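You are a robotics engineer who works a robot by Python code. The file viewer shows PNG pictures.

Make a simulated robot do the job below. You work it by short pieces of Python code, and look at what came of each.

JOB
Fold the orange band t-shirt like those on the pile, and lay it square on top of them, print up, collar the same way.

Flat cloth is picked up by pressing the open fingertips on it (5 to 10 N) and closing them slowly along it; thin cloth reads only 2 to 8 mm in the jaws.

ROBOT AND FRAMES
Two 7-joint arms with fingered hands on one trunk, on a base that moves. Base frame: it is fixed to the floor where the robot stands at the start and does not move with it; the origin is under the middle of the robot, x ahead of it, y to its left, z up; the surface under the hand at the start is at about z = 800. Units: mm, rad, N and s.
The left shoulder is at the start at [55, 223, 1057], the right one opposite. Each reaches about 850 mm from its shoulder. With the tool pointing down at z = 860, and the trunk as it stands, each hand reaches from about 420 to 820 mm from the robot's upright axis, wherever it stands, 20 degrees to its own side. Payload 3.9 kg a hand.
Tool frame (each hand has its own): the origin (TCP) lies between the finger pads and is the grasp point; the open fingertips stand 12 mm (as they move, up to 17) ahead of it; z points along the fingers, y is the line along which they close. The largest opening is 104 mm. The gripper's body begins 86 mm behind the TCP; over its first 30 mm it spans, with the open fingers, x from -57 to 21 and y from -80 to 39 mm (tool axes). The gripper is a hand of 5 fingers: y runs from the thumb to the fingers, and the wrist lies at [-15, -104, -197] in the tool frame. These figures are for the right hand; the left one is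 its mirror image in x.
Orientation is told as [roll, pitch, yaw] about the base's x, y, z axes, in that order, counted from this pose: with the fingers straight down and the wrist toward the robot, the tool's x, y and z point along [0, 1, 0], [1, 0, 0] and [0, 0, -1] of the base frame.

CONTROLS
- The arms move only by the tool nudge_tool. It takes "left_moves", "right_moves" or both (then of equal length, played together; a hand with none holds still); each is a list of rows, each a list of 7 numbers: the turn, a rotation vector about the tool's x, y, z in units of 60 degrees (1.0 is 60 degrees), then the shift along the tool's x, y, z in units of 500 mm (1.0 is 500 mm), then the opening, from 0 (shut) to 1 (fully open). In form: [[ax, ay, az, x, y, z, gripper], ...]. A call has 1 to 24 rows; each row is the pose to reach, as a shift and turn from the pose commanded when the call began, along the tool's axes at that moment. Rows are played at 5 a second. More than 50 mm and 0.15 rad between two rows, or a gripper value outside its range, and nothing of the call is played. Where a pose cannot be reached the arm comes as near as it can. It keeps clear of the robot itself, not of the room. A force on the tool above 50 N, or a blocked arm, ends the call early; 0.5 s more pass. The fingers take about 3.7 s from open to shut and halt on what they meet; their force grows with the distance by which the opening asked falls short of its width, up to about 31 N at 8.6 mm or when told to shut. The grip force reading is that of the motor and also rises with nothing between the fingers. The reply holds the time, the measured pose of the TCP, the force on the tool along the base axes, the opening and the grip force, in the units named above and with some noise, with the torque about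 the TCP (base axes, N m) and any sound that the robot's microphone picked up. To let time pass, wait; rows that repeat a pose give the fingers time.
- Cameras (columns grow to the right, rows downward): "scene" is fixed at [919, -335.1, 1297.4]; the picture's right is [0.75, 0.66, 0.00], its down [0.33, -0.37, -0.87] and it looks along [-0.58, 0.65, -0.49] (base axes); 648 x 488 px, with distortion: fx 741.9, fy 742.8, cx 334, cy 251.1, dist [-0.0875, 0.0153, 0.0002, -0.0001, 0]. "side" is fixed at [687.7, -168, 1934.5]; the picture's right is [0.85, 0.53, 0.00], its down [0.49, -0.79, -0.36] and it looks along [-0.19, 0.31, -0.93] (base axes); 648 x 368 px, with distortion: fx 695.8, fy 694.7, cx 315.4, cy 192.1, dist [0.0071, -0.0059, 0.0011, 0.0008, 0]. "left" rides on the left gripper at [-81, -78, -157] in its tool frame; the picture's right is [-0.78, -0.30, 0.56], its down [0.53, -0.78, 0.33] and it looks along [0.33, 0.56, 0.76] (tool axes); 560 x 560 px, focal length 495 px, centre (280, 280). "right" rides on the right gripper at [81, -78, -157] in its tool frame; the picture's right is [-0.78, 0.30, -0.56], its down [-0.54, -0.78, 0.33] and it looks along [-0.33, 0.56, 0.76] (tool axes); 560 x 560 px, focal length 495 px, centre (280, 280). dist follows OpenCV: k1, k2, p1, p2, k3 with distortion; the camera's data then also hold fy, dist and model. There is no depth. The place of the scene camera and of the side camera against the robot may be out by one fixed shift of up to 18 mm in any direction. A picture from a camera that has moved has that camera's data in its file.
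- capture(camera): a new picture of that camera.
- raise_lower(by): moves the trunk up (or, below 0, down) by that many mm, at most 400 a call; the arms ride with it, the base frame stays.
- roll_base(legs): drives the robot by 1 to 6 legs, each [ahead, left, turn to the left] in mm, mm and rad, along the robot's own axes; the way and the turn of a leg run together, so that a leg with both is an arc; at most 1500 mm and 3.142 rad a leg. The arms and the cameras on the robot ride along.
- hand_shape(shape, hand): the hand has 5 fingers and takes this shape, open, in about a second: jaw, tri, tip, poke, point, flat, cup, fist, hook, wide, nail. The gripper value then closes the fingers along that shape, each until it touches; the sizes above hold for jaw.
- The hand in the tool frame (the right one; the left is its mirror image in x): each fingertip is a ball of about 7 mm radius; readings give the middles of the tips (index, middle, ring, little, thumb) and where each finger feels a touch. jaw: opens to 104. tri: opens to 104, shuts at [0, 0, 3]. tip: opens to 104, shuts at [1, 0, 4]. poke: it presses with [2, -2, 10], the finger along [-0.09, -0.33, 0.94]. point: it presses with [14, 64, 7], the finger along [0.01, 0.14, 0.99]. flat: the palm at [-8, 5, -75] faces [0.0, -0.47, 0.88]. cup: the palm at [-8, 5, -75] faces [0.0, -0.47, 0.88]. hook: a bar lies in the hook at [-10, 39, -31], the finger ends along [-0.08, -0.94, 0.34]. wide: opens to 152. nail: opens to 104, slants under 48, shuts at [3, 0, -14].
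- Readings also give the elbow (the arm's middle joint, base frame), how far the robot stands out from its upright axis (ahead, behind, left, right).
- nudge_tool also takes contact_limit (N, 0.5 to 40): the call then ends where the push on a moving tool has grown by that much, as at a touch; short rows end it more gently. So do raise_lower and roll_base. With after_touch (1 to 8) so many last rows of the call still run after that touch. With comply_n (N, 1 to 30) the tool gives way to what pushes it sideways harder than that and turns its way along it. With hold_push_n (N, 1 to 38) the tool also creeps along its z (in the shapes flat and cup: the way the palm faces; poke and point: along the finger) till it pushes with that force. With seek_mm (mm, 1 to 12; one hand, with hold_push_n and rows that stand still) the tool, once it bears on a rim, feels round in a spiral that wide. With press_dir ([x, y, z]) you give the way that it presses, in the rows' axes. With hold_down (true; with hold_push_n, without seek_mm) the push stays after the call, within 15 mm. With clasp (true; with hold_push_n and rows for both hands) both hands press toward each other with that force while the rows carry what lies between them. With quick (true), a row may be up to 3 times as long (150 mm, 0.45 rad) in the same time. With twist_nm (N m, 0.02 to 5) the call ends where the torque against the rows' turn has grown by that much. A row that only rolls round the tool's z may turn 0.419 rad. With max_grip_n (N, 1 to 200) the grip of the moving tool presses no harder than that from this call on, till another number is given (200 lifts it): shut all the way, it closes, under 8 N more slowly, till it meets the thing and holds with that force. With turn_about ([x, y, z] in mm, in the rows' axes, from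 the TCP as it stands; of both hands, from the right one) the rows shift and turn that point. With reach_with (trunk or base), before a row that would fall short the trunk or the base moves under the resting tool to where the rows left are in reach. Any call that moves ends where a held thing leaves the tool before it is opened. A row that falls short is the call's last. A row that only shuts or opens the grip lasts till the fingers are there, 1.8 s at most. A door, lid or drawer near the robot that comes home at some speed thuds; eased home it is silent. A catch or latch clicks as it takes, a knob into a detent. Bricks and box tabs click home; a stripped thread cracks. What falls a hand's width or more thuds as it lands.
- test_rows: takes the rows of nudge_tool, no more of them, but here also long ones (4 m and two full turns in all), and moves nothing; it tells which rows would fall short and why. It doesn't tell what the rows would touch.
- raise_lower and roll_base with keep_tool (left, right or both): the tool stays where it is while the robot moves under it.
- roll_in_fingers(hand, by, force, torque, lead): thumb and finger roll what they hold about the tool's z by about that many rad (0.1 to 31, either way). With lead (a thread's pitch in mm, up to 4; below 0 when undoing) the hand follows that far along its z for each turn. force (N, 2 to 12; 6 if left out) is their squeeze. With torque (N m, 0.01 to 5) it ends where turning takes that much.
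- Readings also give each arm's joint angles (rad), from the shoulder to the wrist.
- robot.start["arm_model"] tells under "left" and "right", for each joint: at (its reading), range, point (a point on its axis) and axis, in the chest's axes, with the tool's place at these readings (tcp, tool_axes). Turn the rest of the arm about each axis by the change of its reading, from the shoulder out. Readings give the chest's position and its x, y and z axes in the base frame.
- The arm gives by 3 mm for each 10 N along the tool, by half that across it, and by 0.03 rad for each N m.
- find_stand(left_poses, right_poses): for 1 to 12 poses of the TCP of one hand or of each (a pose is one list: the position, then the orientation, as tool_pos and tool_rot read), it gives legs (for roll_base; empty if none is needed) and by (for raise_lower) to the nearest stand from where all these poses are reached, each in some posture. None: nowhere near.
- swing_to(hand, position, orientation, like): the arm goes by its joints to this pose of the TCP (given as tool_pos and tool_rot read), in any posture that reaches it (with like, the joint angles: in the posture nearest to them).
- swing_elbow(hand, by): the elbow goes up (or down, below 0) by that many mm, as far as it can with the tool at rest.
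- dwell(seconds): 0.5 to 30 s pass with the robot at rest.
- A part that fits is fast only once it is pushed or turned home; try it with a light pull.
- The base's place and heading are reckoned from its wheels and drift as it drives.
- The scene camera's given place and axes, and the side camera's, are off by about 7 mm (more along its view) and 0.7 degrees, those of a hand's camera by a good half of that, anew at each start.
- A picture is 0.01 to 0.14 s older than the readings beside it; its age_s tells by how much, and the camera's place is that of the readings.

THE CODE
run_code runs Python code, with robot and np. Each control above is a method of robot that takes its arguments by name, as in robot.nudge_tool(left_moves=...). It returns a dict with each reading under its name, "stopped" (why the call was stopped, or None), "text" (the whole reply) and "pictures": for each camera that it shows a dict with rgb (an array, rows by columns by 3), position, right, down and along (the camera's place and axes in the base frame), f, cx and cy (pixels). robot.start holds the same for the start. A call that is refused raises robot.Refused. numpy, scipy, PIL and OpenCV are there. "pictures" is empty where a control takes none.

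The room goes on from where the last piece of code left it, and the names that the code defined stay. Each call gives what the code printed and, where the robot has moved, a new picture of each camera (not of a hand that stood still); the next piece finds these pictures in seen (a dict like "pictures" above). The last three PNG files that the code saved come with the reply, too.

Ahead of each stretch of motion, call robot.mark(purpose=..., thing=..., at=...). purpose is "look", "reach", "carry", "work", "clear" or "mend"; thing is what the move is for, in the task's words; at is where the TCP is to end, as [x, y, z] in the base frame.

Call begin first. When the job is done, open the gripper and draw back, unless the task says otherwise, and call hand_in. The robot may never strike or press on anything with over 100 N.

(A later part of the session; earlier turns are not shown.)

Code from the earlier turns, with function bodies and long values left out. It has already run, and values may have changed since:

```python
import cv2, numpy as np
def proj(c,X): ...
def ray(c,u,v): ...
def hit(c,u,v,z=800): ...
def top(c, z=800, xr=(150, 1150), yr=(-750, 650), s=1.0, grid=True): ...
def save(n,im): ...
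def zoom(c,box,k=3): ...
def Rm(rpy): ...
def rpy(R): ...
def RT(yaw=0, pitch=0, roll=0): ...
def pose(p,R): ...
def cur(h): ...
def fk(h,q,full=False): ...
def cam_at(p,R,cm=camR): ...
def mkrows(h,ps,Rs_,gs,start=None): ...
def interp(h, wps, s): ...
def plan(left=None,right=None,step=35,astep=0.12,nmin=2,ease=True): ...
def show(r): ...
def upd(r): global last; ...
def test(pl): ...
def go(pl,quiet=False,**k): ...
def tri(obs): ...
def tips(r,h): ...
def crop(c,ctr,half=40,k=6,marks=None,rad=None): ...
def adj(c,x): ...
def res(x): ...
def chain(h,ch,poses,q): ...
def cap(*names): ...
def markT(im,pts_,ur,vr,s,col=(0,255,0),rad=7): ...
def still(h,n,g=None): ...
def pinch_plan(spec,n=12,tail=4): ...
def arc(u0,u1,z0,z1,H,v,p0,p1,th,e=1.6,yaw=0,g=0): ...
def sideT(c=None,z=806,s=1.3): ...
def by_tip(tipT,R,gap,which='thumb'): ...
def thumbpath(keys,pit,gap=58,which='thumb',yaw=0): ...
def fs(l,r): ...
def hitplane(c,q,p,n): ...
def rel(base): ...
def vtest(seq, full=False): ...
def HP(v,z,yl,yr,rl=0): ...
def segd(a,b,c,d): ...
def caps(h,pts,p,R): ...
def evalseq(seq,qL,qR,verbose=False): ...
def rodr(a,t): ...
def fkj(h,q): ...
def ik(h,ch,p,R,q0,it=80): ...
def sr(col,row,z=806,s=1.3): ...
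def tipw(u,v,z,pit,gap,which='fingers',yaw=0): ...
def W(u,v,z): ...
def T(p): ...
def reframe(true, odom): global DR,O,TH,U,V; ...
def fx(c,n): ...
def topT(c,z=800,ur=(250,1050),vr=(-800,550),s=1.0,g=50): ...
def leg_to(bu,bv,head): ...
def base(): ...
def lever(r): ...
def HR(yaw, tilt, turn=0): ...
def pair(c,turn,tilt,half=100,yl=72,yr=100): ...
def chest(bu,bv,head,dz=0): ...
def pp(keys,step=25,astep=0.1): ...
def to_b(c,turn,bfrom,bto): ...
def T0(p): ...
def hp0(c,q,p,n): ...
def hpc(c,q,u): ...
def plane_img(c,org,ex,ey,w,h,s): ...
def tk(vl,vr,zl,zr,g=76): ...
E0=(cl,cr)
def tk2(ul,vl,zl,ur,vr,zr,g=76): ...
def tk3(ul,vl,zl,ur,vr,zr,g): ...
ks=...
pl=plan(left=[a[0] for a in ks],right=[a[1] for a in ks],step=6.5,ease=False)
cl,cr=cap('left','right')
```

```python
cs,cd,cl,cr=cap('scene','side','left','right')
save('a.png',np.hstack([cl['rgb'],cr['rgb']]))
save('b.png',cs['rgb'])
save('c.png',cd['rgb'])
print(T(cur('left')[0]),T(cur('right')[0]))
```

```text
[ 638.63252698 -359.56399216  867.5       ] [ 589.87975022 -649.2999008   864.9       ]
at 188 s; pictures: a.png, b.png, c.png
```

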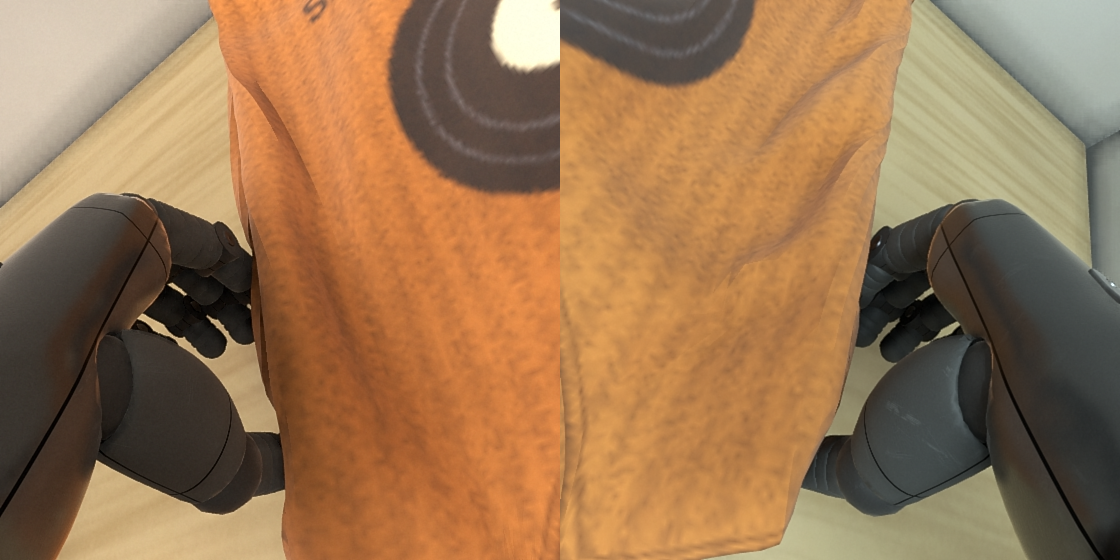

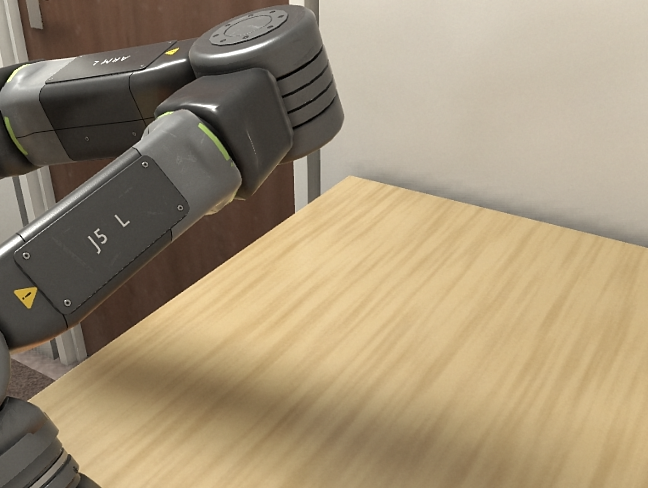

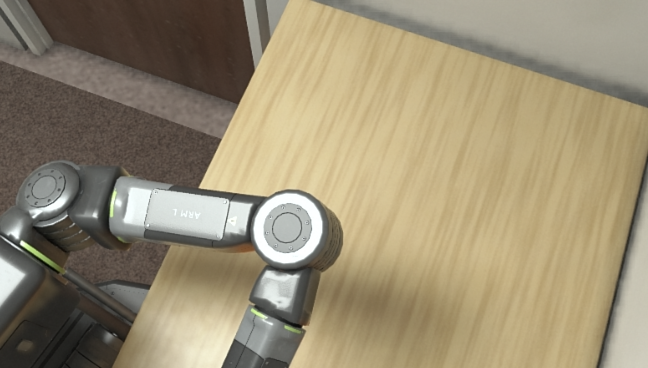

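```python
a=tk3(638.6,-360,872,590,-648.5,871,42)
b=tk3(638.6,-384,874,590,-624,874,42)
pl=plan(left=[a[0],b[0]],right=[a[1],b[1]],step=5)
print(len(pl['left'][0]))
robot.mark(purpose='work',thing='orange band t-shirt: square its side edges with the pile',at=[float(x) for x in b[1][0]])
r=go(pl,contact_limit=5)
print(T(cur('left')[0]),T(cur('right')[0]))
```

```text
9
t 190.8 stopped None
left uvz [ 638.  -383.4  877.3] rot [-0.1  0.2 15.9] F [-0.1, 0.3, 0.4] gap 42.3 ff 0.1 elbow [ 534.  -81. 1134.] q [1.979, 0.36, -1.813, 1.862, 1.126, -1.504, 1.838]
right uvz [ 590.2 -623.9  877. ] rot [0.4 0.1 4. ] F [0.3, -0.2, 0.3] gap 42.3 ff 0.1 elbow [ 278. -850. 1078.] q [1.827, 0.983, -1.646, 2.063, 1.061, -1.218, 1.105]
base [178.9, -303.0, -0.017] chest [193.7, -304.2, 1066.6] [-183.0, 208.0]
[ 637.98125713 -383.41322375  877.3       ] [ 590.20060769 -623.86926867  877.        ]
at 191 s; pictures: scene, right, left, side
```

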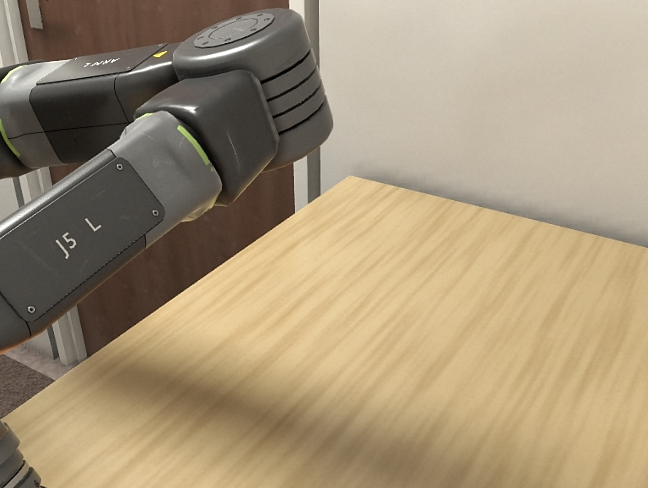

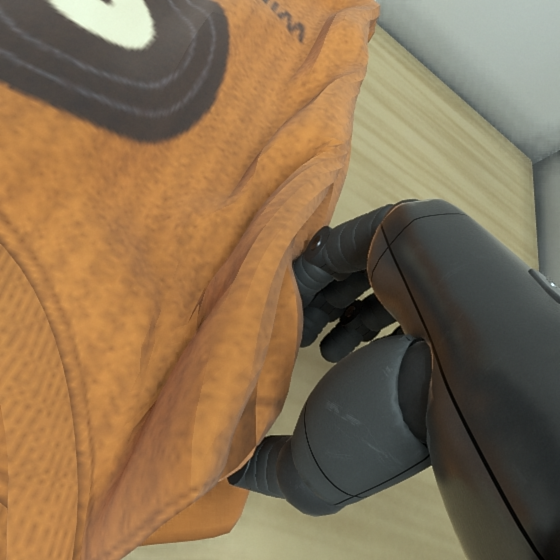

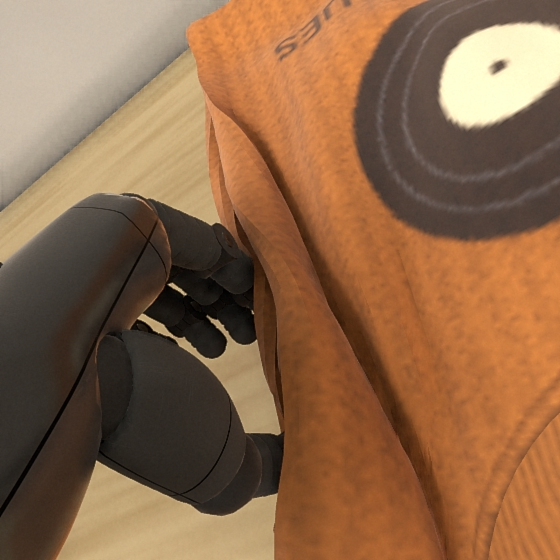

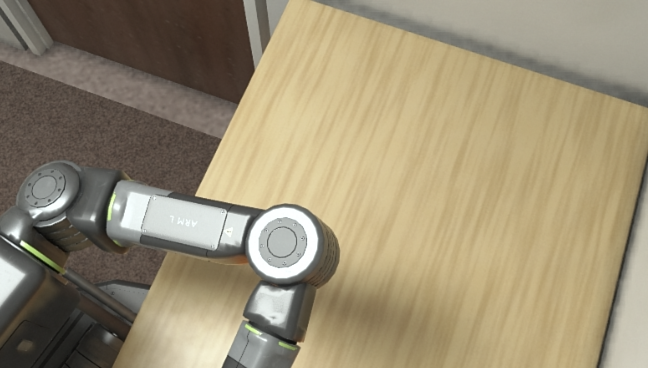

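```python
a=tk3(638,-328,874,590,-678,874,42)
pl=plan(left=[a[0]],right=[a[1]],step=9)
robot.mark(purpose='clear',thing='orange band t-shirt',at=[float(x) for x in W(430,-595,1215)])
pl2_wp_l=[(W(560,-285,1020),RT(-10,4,-4),0.7),(W(420,-240,1150),RT(-30,10,-10),1.0)]
pl2_wp_r=[(W(570,-645,1040),RT(-2,3,2),0.7),(W(430,-595,1215),RT(4,8,5),1.0)]
r=go(pl)
cl,cr=r['pictures']['left'],r['pictures']['right']
save('a.png',np.hstack([cl['rgb'],cr['rgb']]))
pl2=plan(left=pl2_wp_l,right=pl2_wp_r,step=35)
print(len(pl2['left'][0])); print(test(pl2))
```

```text
t 193.0 stopped None
left uvz [ 637.8 -328.6  876.6] rot [-0.2  0.2 16.3] F [0.3, -0.2, 0.0] gap 42.3 ff 0.1 elbow [ 523.  -27. 1135.] q [2.004, 0.525, -1.843, 1.993, 1.101, -1.482, 1.817]
right uvz [ 589.8 -677.8  877.4] rot [ 0.  -0.2  4. ] F [0.0, 0.1, 0.0] gap 42.3 ff 0.0 elbow [ 243. -867. 1073.] q [1.815, 1.1, -1.632, 2.012, 1.105, -1.148, 0.937]
base [178.9, -303.0, -0.017] chest [193.6, -304.2, 1066.6] [-183.0, 208.0]
Traceback (most recent call last):
  File "code83", line 8, in <module>
    cl,cr=r['pictures']['left'],r['pictures']['right']
          ~~~~~~~~~~~~~^^^^^^^^
KeyError: 'left'
at 193 s; pictures: scene, right, left, side
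```

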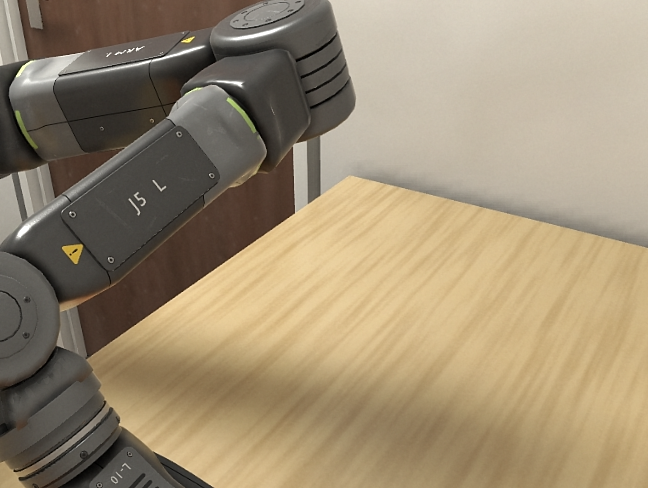

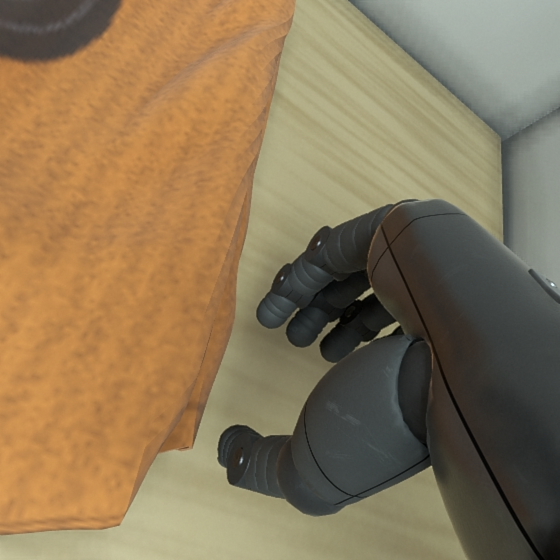

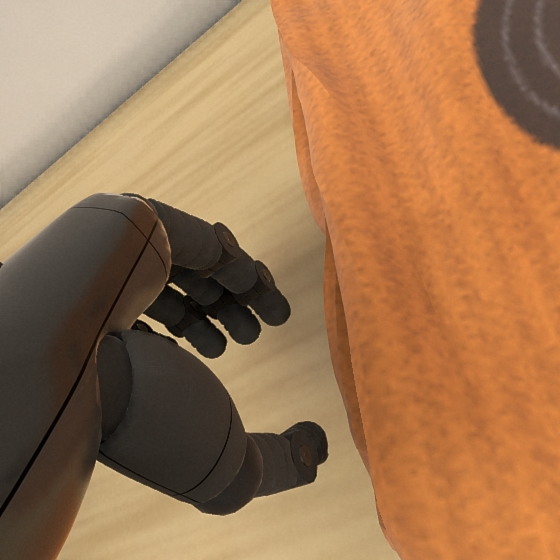

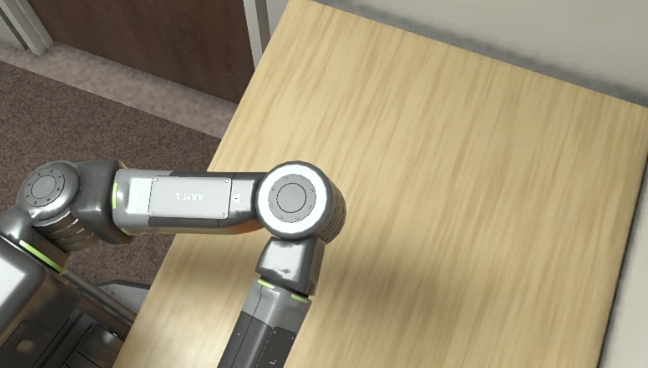

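```python
pl2_wp_l=[(W(590,-300,1000),RT(-4,3,-3),0.65),(W(420,-240,1150),RT(-30,10,-10),1.0)]
pl2_wp_r=[(W(585,-655,1010),RT(-3,2,1),0.65),(W(430,-595,1215),RT(4,8,5),1.0)]
pl2=plan(left=pl2_wp_l,right=pl2_wp_r,step=32)
print(len(pl2['left'][0])); print(test(pl2))
print(np.round([T(p) for p in pl2['right'][0]]))
```

```text
16
16 rows: every row is in reach
left fingertips at the last pose, as now bent (base frame): [[478.0, -182.0, 1145.0], [484.0, -166.0, 1141.0], [490.0, -151.0, 1141.0], [499.0, -135.0, 1149.0], [427.0, -155.0, 1147.0]]
right fingertips at the last pose, as now bent (base frame): [[553.0, -499.0, 1208.0], [557.0, -515.0, 1206.0], [562.0, -530.0, 1208.0], [570.0, -545.0, 1219.0], [500.0, -519.0, 1216.0]]
None
[[ 590. -675.  896.]
 [ 590. -671.  916.]
 [ 589. -668.  938.]
 [ 588. -663.  962.]
 [ 587. -659.  987.]
 [ 584. -654. 1015.]
 [ 576. -648. 1042.]
 [ 561. -641. 1068.]
 [ 543. -635. 1092.]
 [ 525. -628. 1114.]
 [ 507. -621. 1134.]
 [ 489. -615. 1153.]
 [ 473. -610. 1170.]
 [ 458. -605. 1186.]
 [ 444. -600. 1201.]
 [ 430. -595. 1215.]]
at 193 s; pictures: scene, side
```

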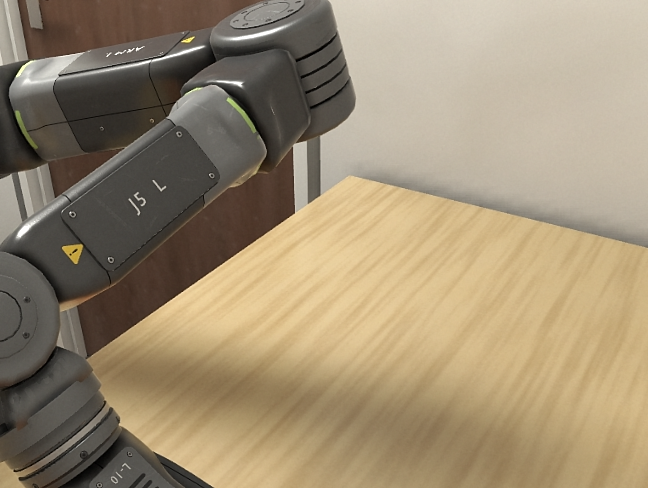

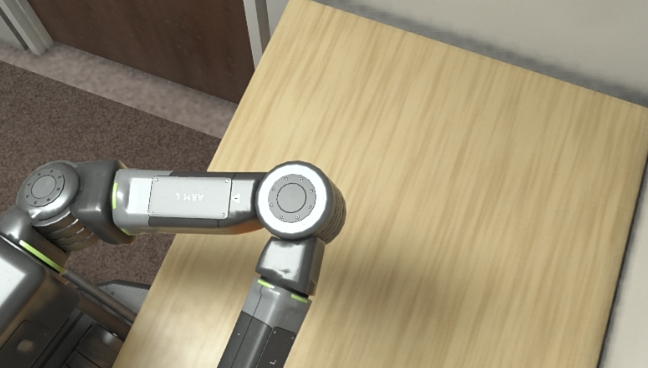

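```python
pl2_wp_l=[(W(625,-320,940),RT(2,1,-1),0.5),(W(560,-290,1040),RT(-10,4,-4),0.72),(W(420,-240,1150),RT(-30,10,-10),1.0)]
pl2_wp_r=[(W(590,-668,935),RT(-5,1,0),0.5),(W(560,-620,1050),RT(-2,3,2),0.72),(W(430,-595,1215),RT(4,8,5),1.0)]
pl2=plan(left=pl2_wp_l,right=pl2_wp_r,step=32)
print(len(pl2['left'][0]))
robot.mark(purpose='clear',thing='orange band t-shirt',at=[float(x) for x in W(430,-595,1215)])
r=go(pl2)
cl,cr=cap('left','right')
save('a.png',np.hstack([topT(cl,872,(420,920),(-720,-280),1.6),topT(cr,872,(420,920),(-720,-280),1.6)]))
```

```text
16
t 196.7 stopped None
left uvz [ 417.6 -239.2 1148.6] rot [-13.4   3.1 -20.9] F [0.7, -0.2, 0.8] gap 102.4 ff 0.1 elbow [ 395.  123. 1191.] q [2.48, 1.026, -1.19, 2.204, 2.14, -1.587, 1.145]
right uvz [ 430.3 -593.2 1215.6] rot [ 5.3  7.6 14.8] F [-0.3, 0.1, 0.0] gap 99.2 ff 0.1 elbow [ 239. -824. 1218.] q [2.499, 0.89, -1.26, 1.761, 2.002, -1.878, 0.84]
base [178.9, -303.0, -0.017] chest [193.0, -303.8, 1066.0] [-183.0, 208.0]
at 197 s; pictures: scene, right, left, side, a.png
```

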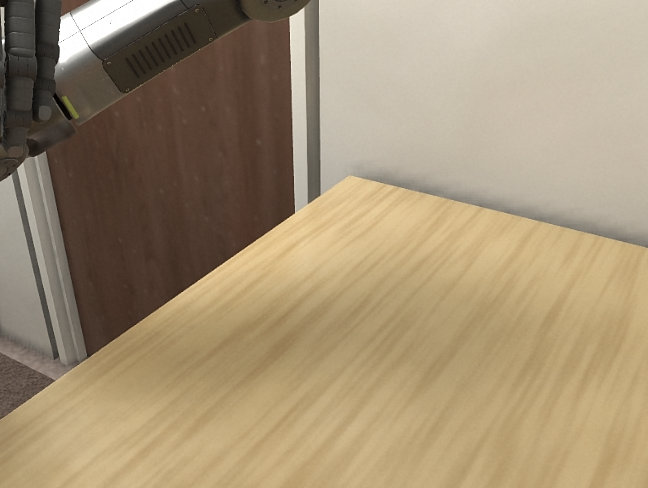

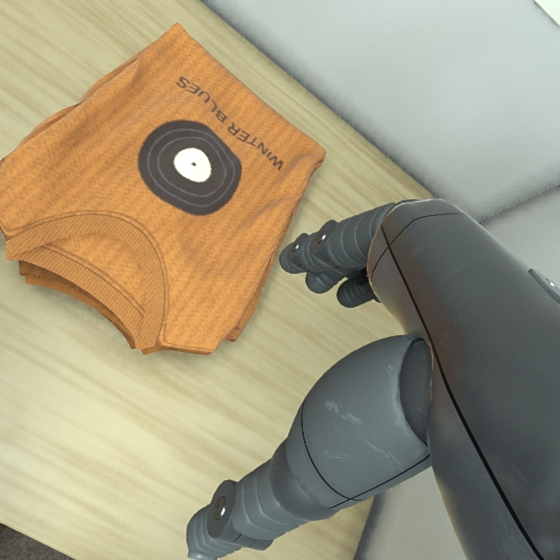

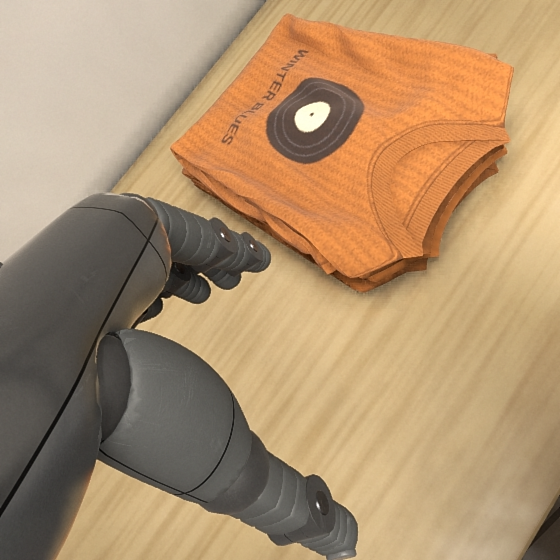

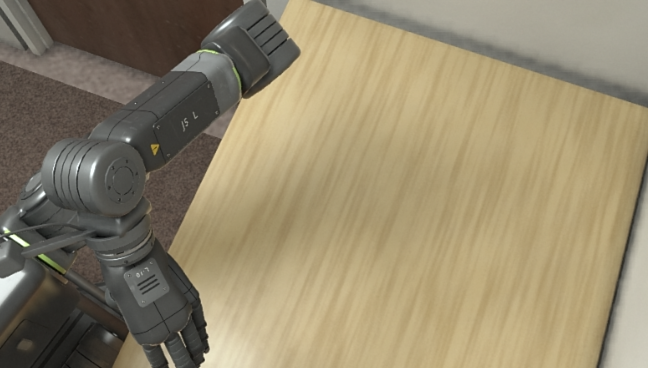

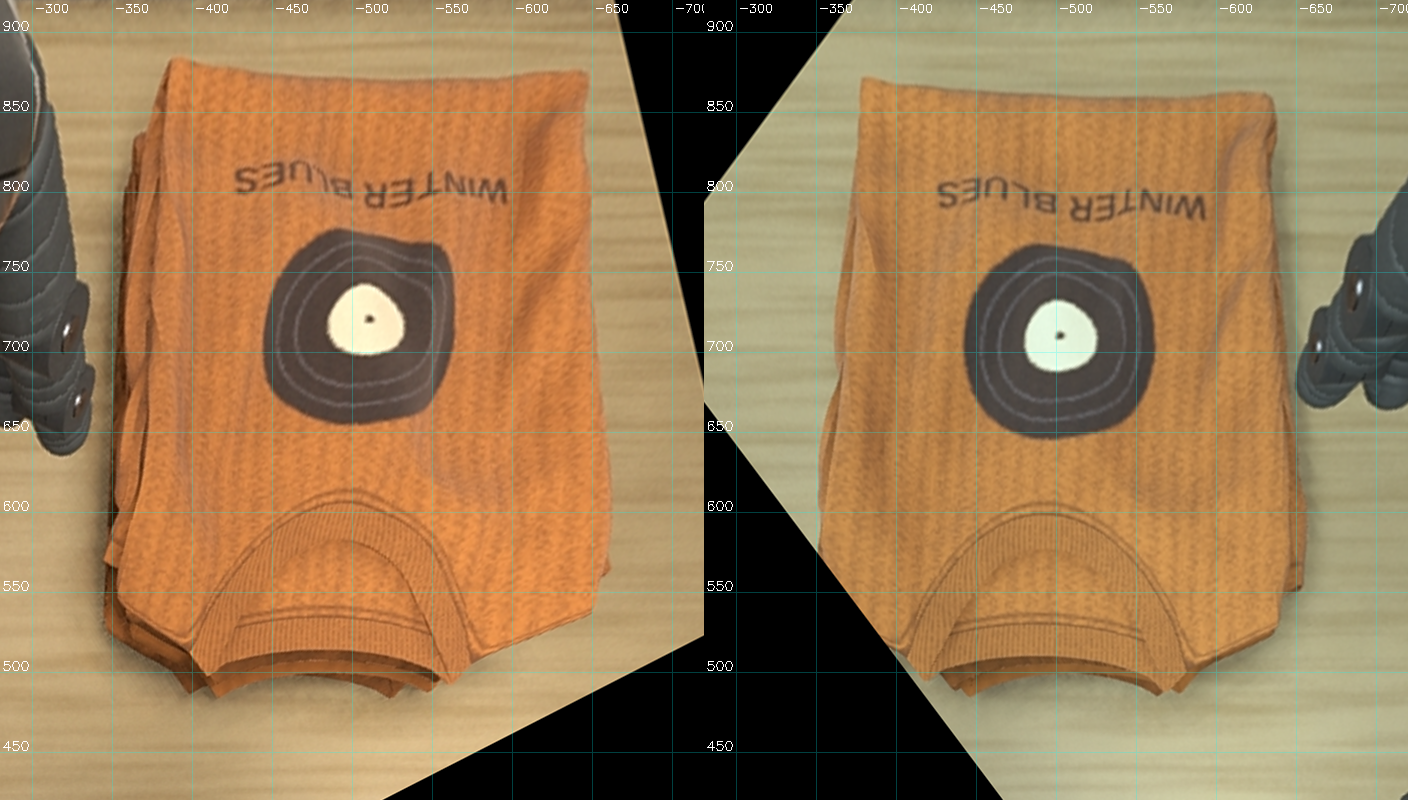

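```python
cl,cr=cap('left','right')
a=cv2.resize(cl['rgb'][0:310,155:530],None,fx=2.6,fy=2.6,interpolation=cv2.INTER_CUBIC)
b=cv2.resize(cr['rgb'][10:370,0:345],None,fx=2.6,fy=2.6,interpolation=cv2.INTER_CUBIC)
save('a.png',a); save('b.png',b)
```

```text
at 197 s; pictures: a.png, b.png
```

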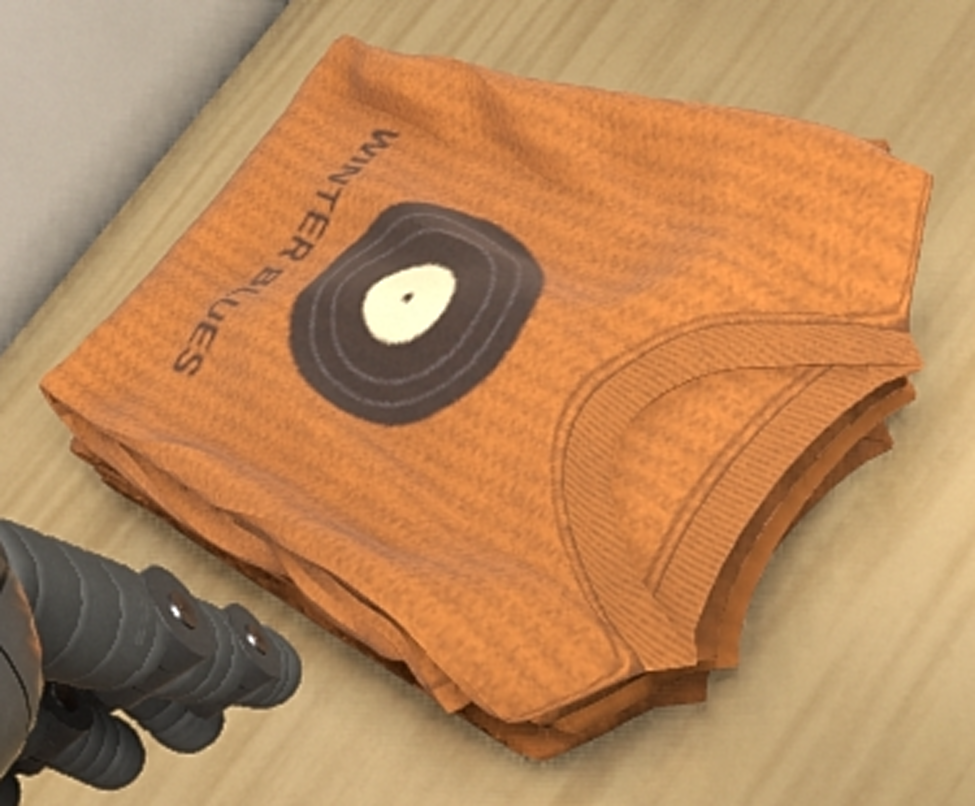

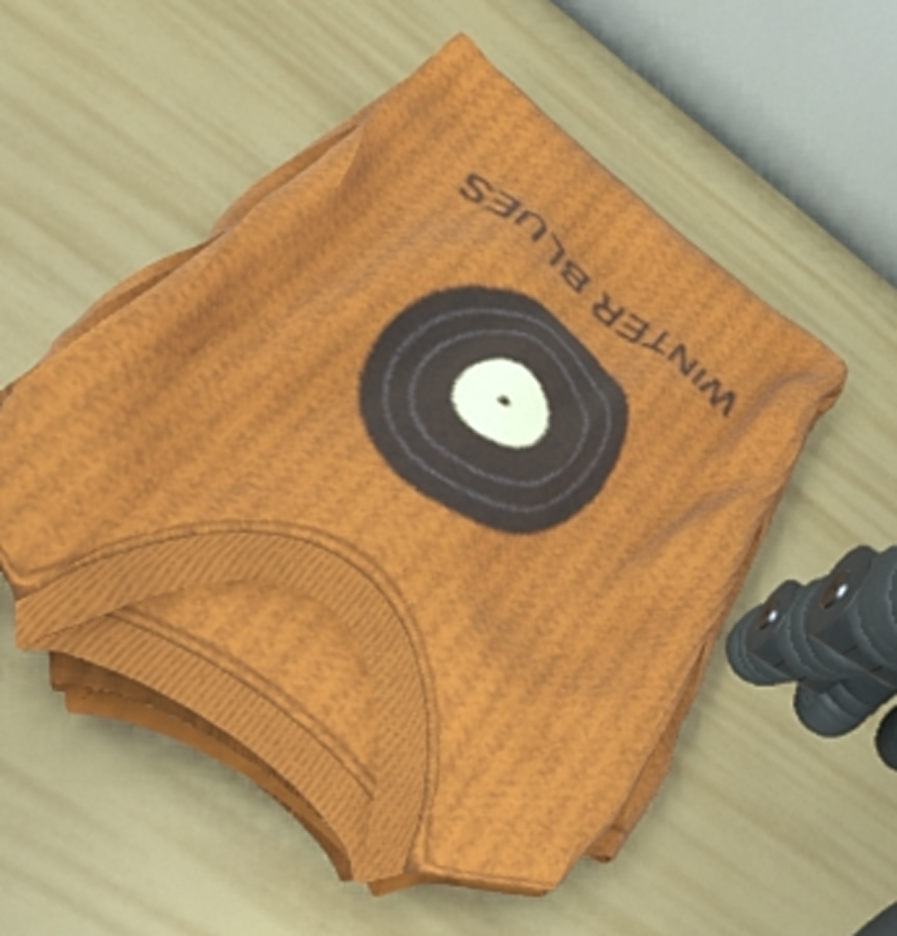

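Request:
hand_in()

```text
Handed in.
```

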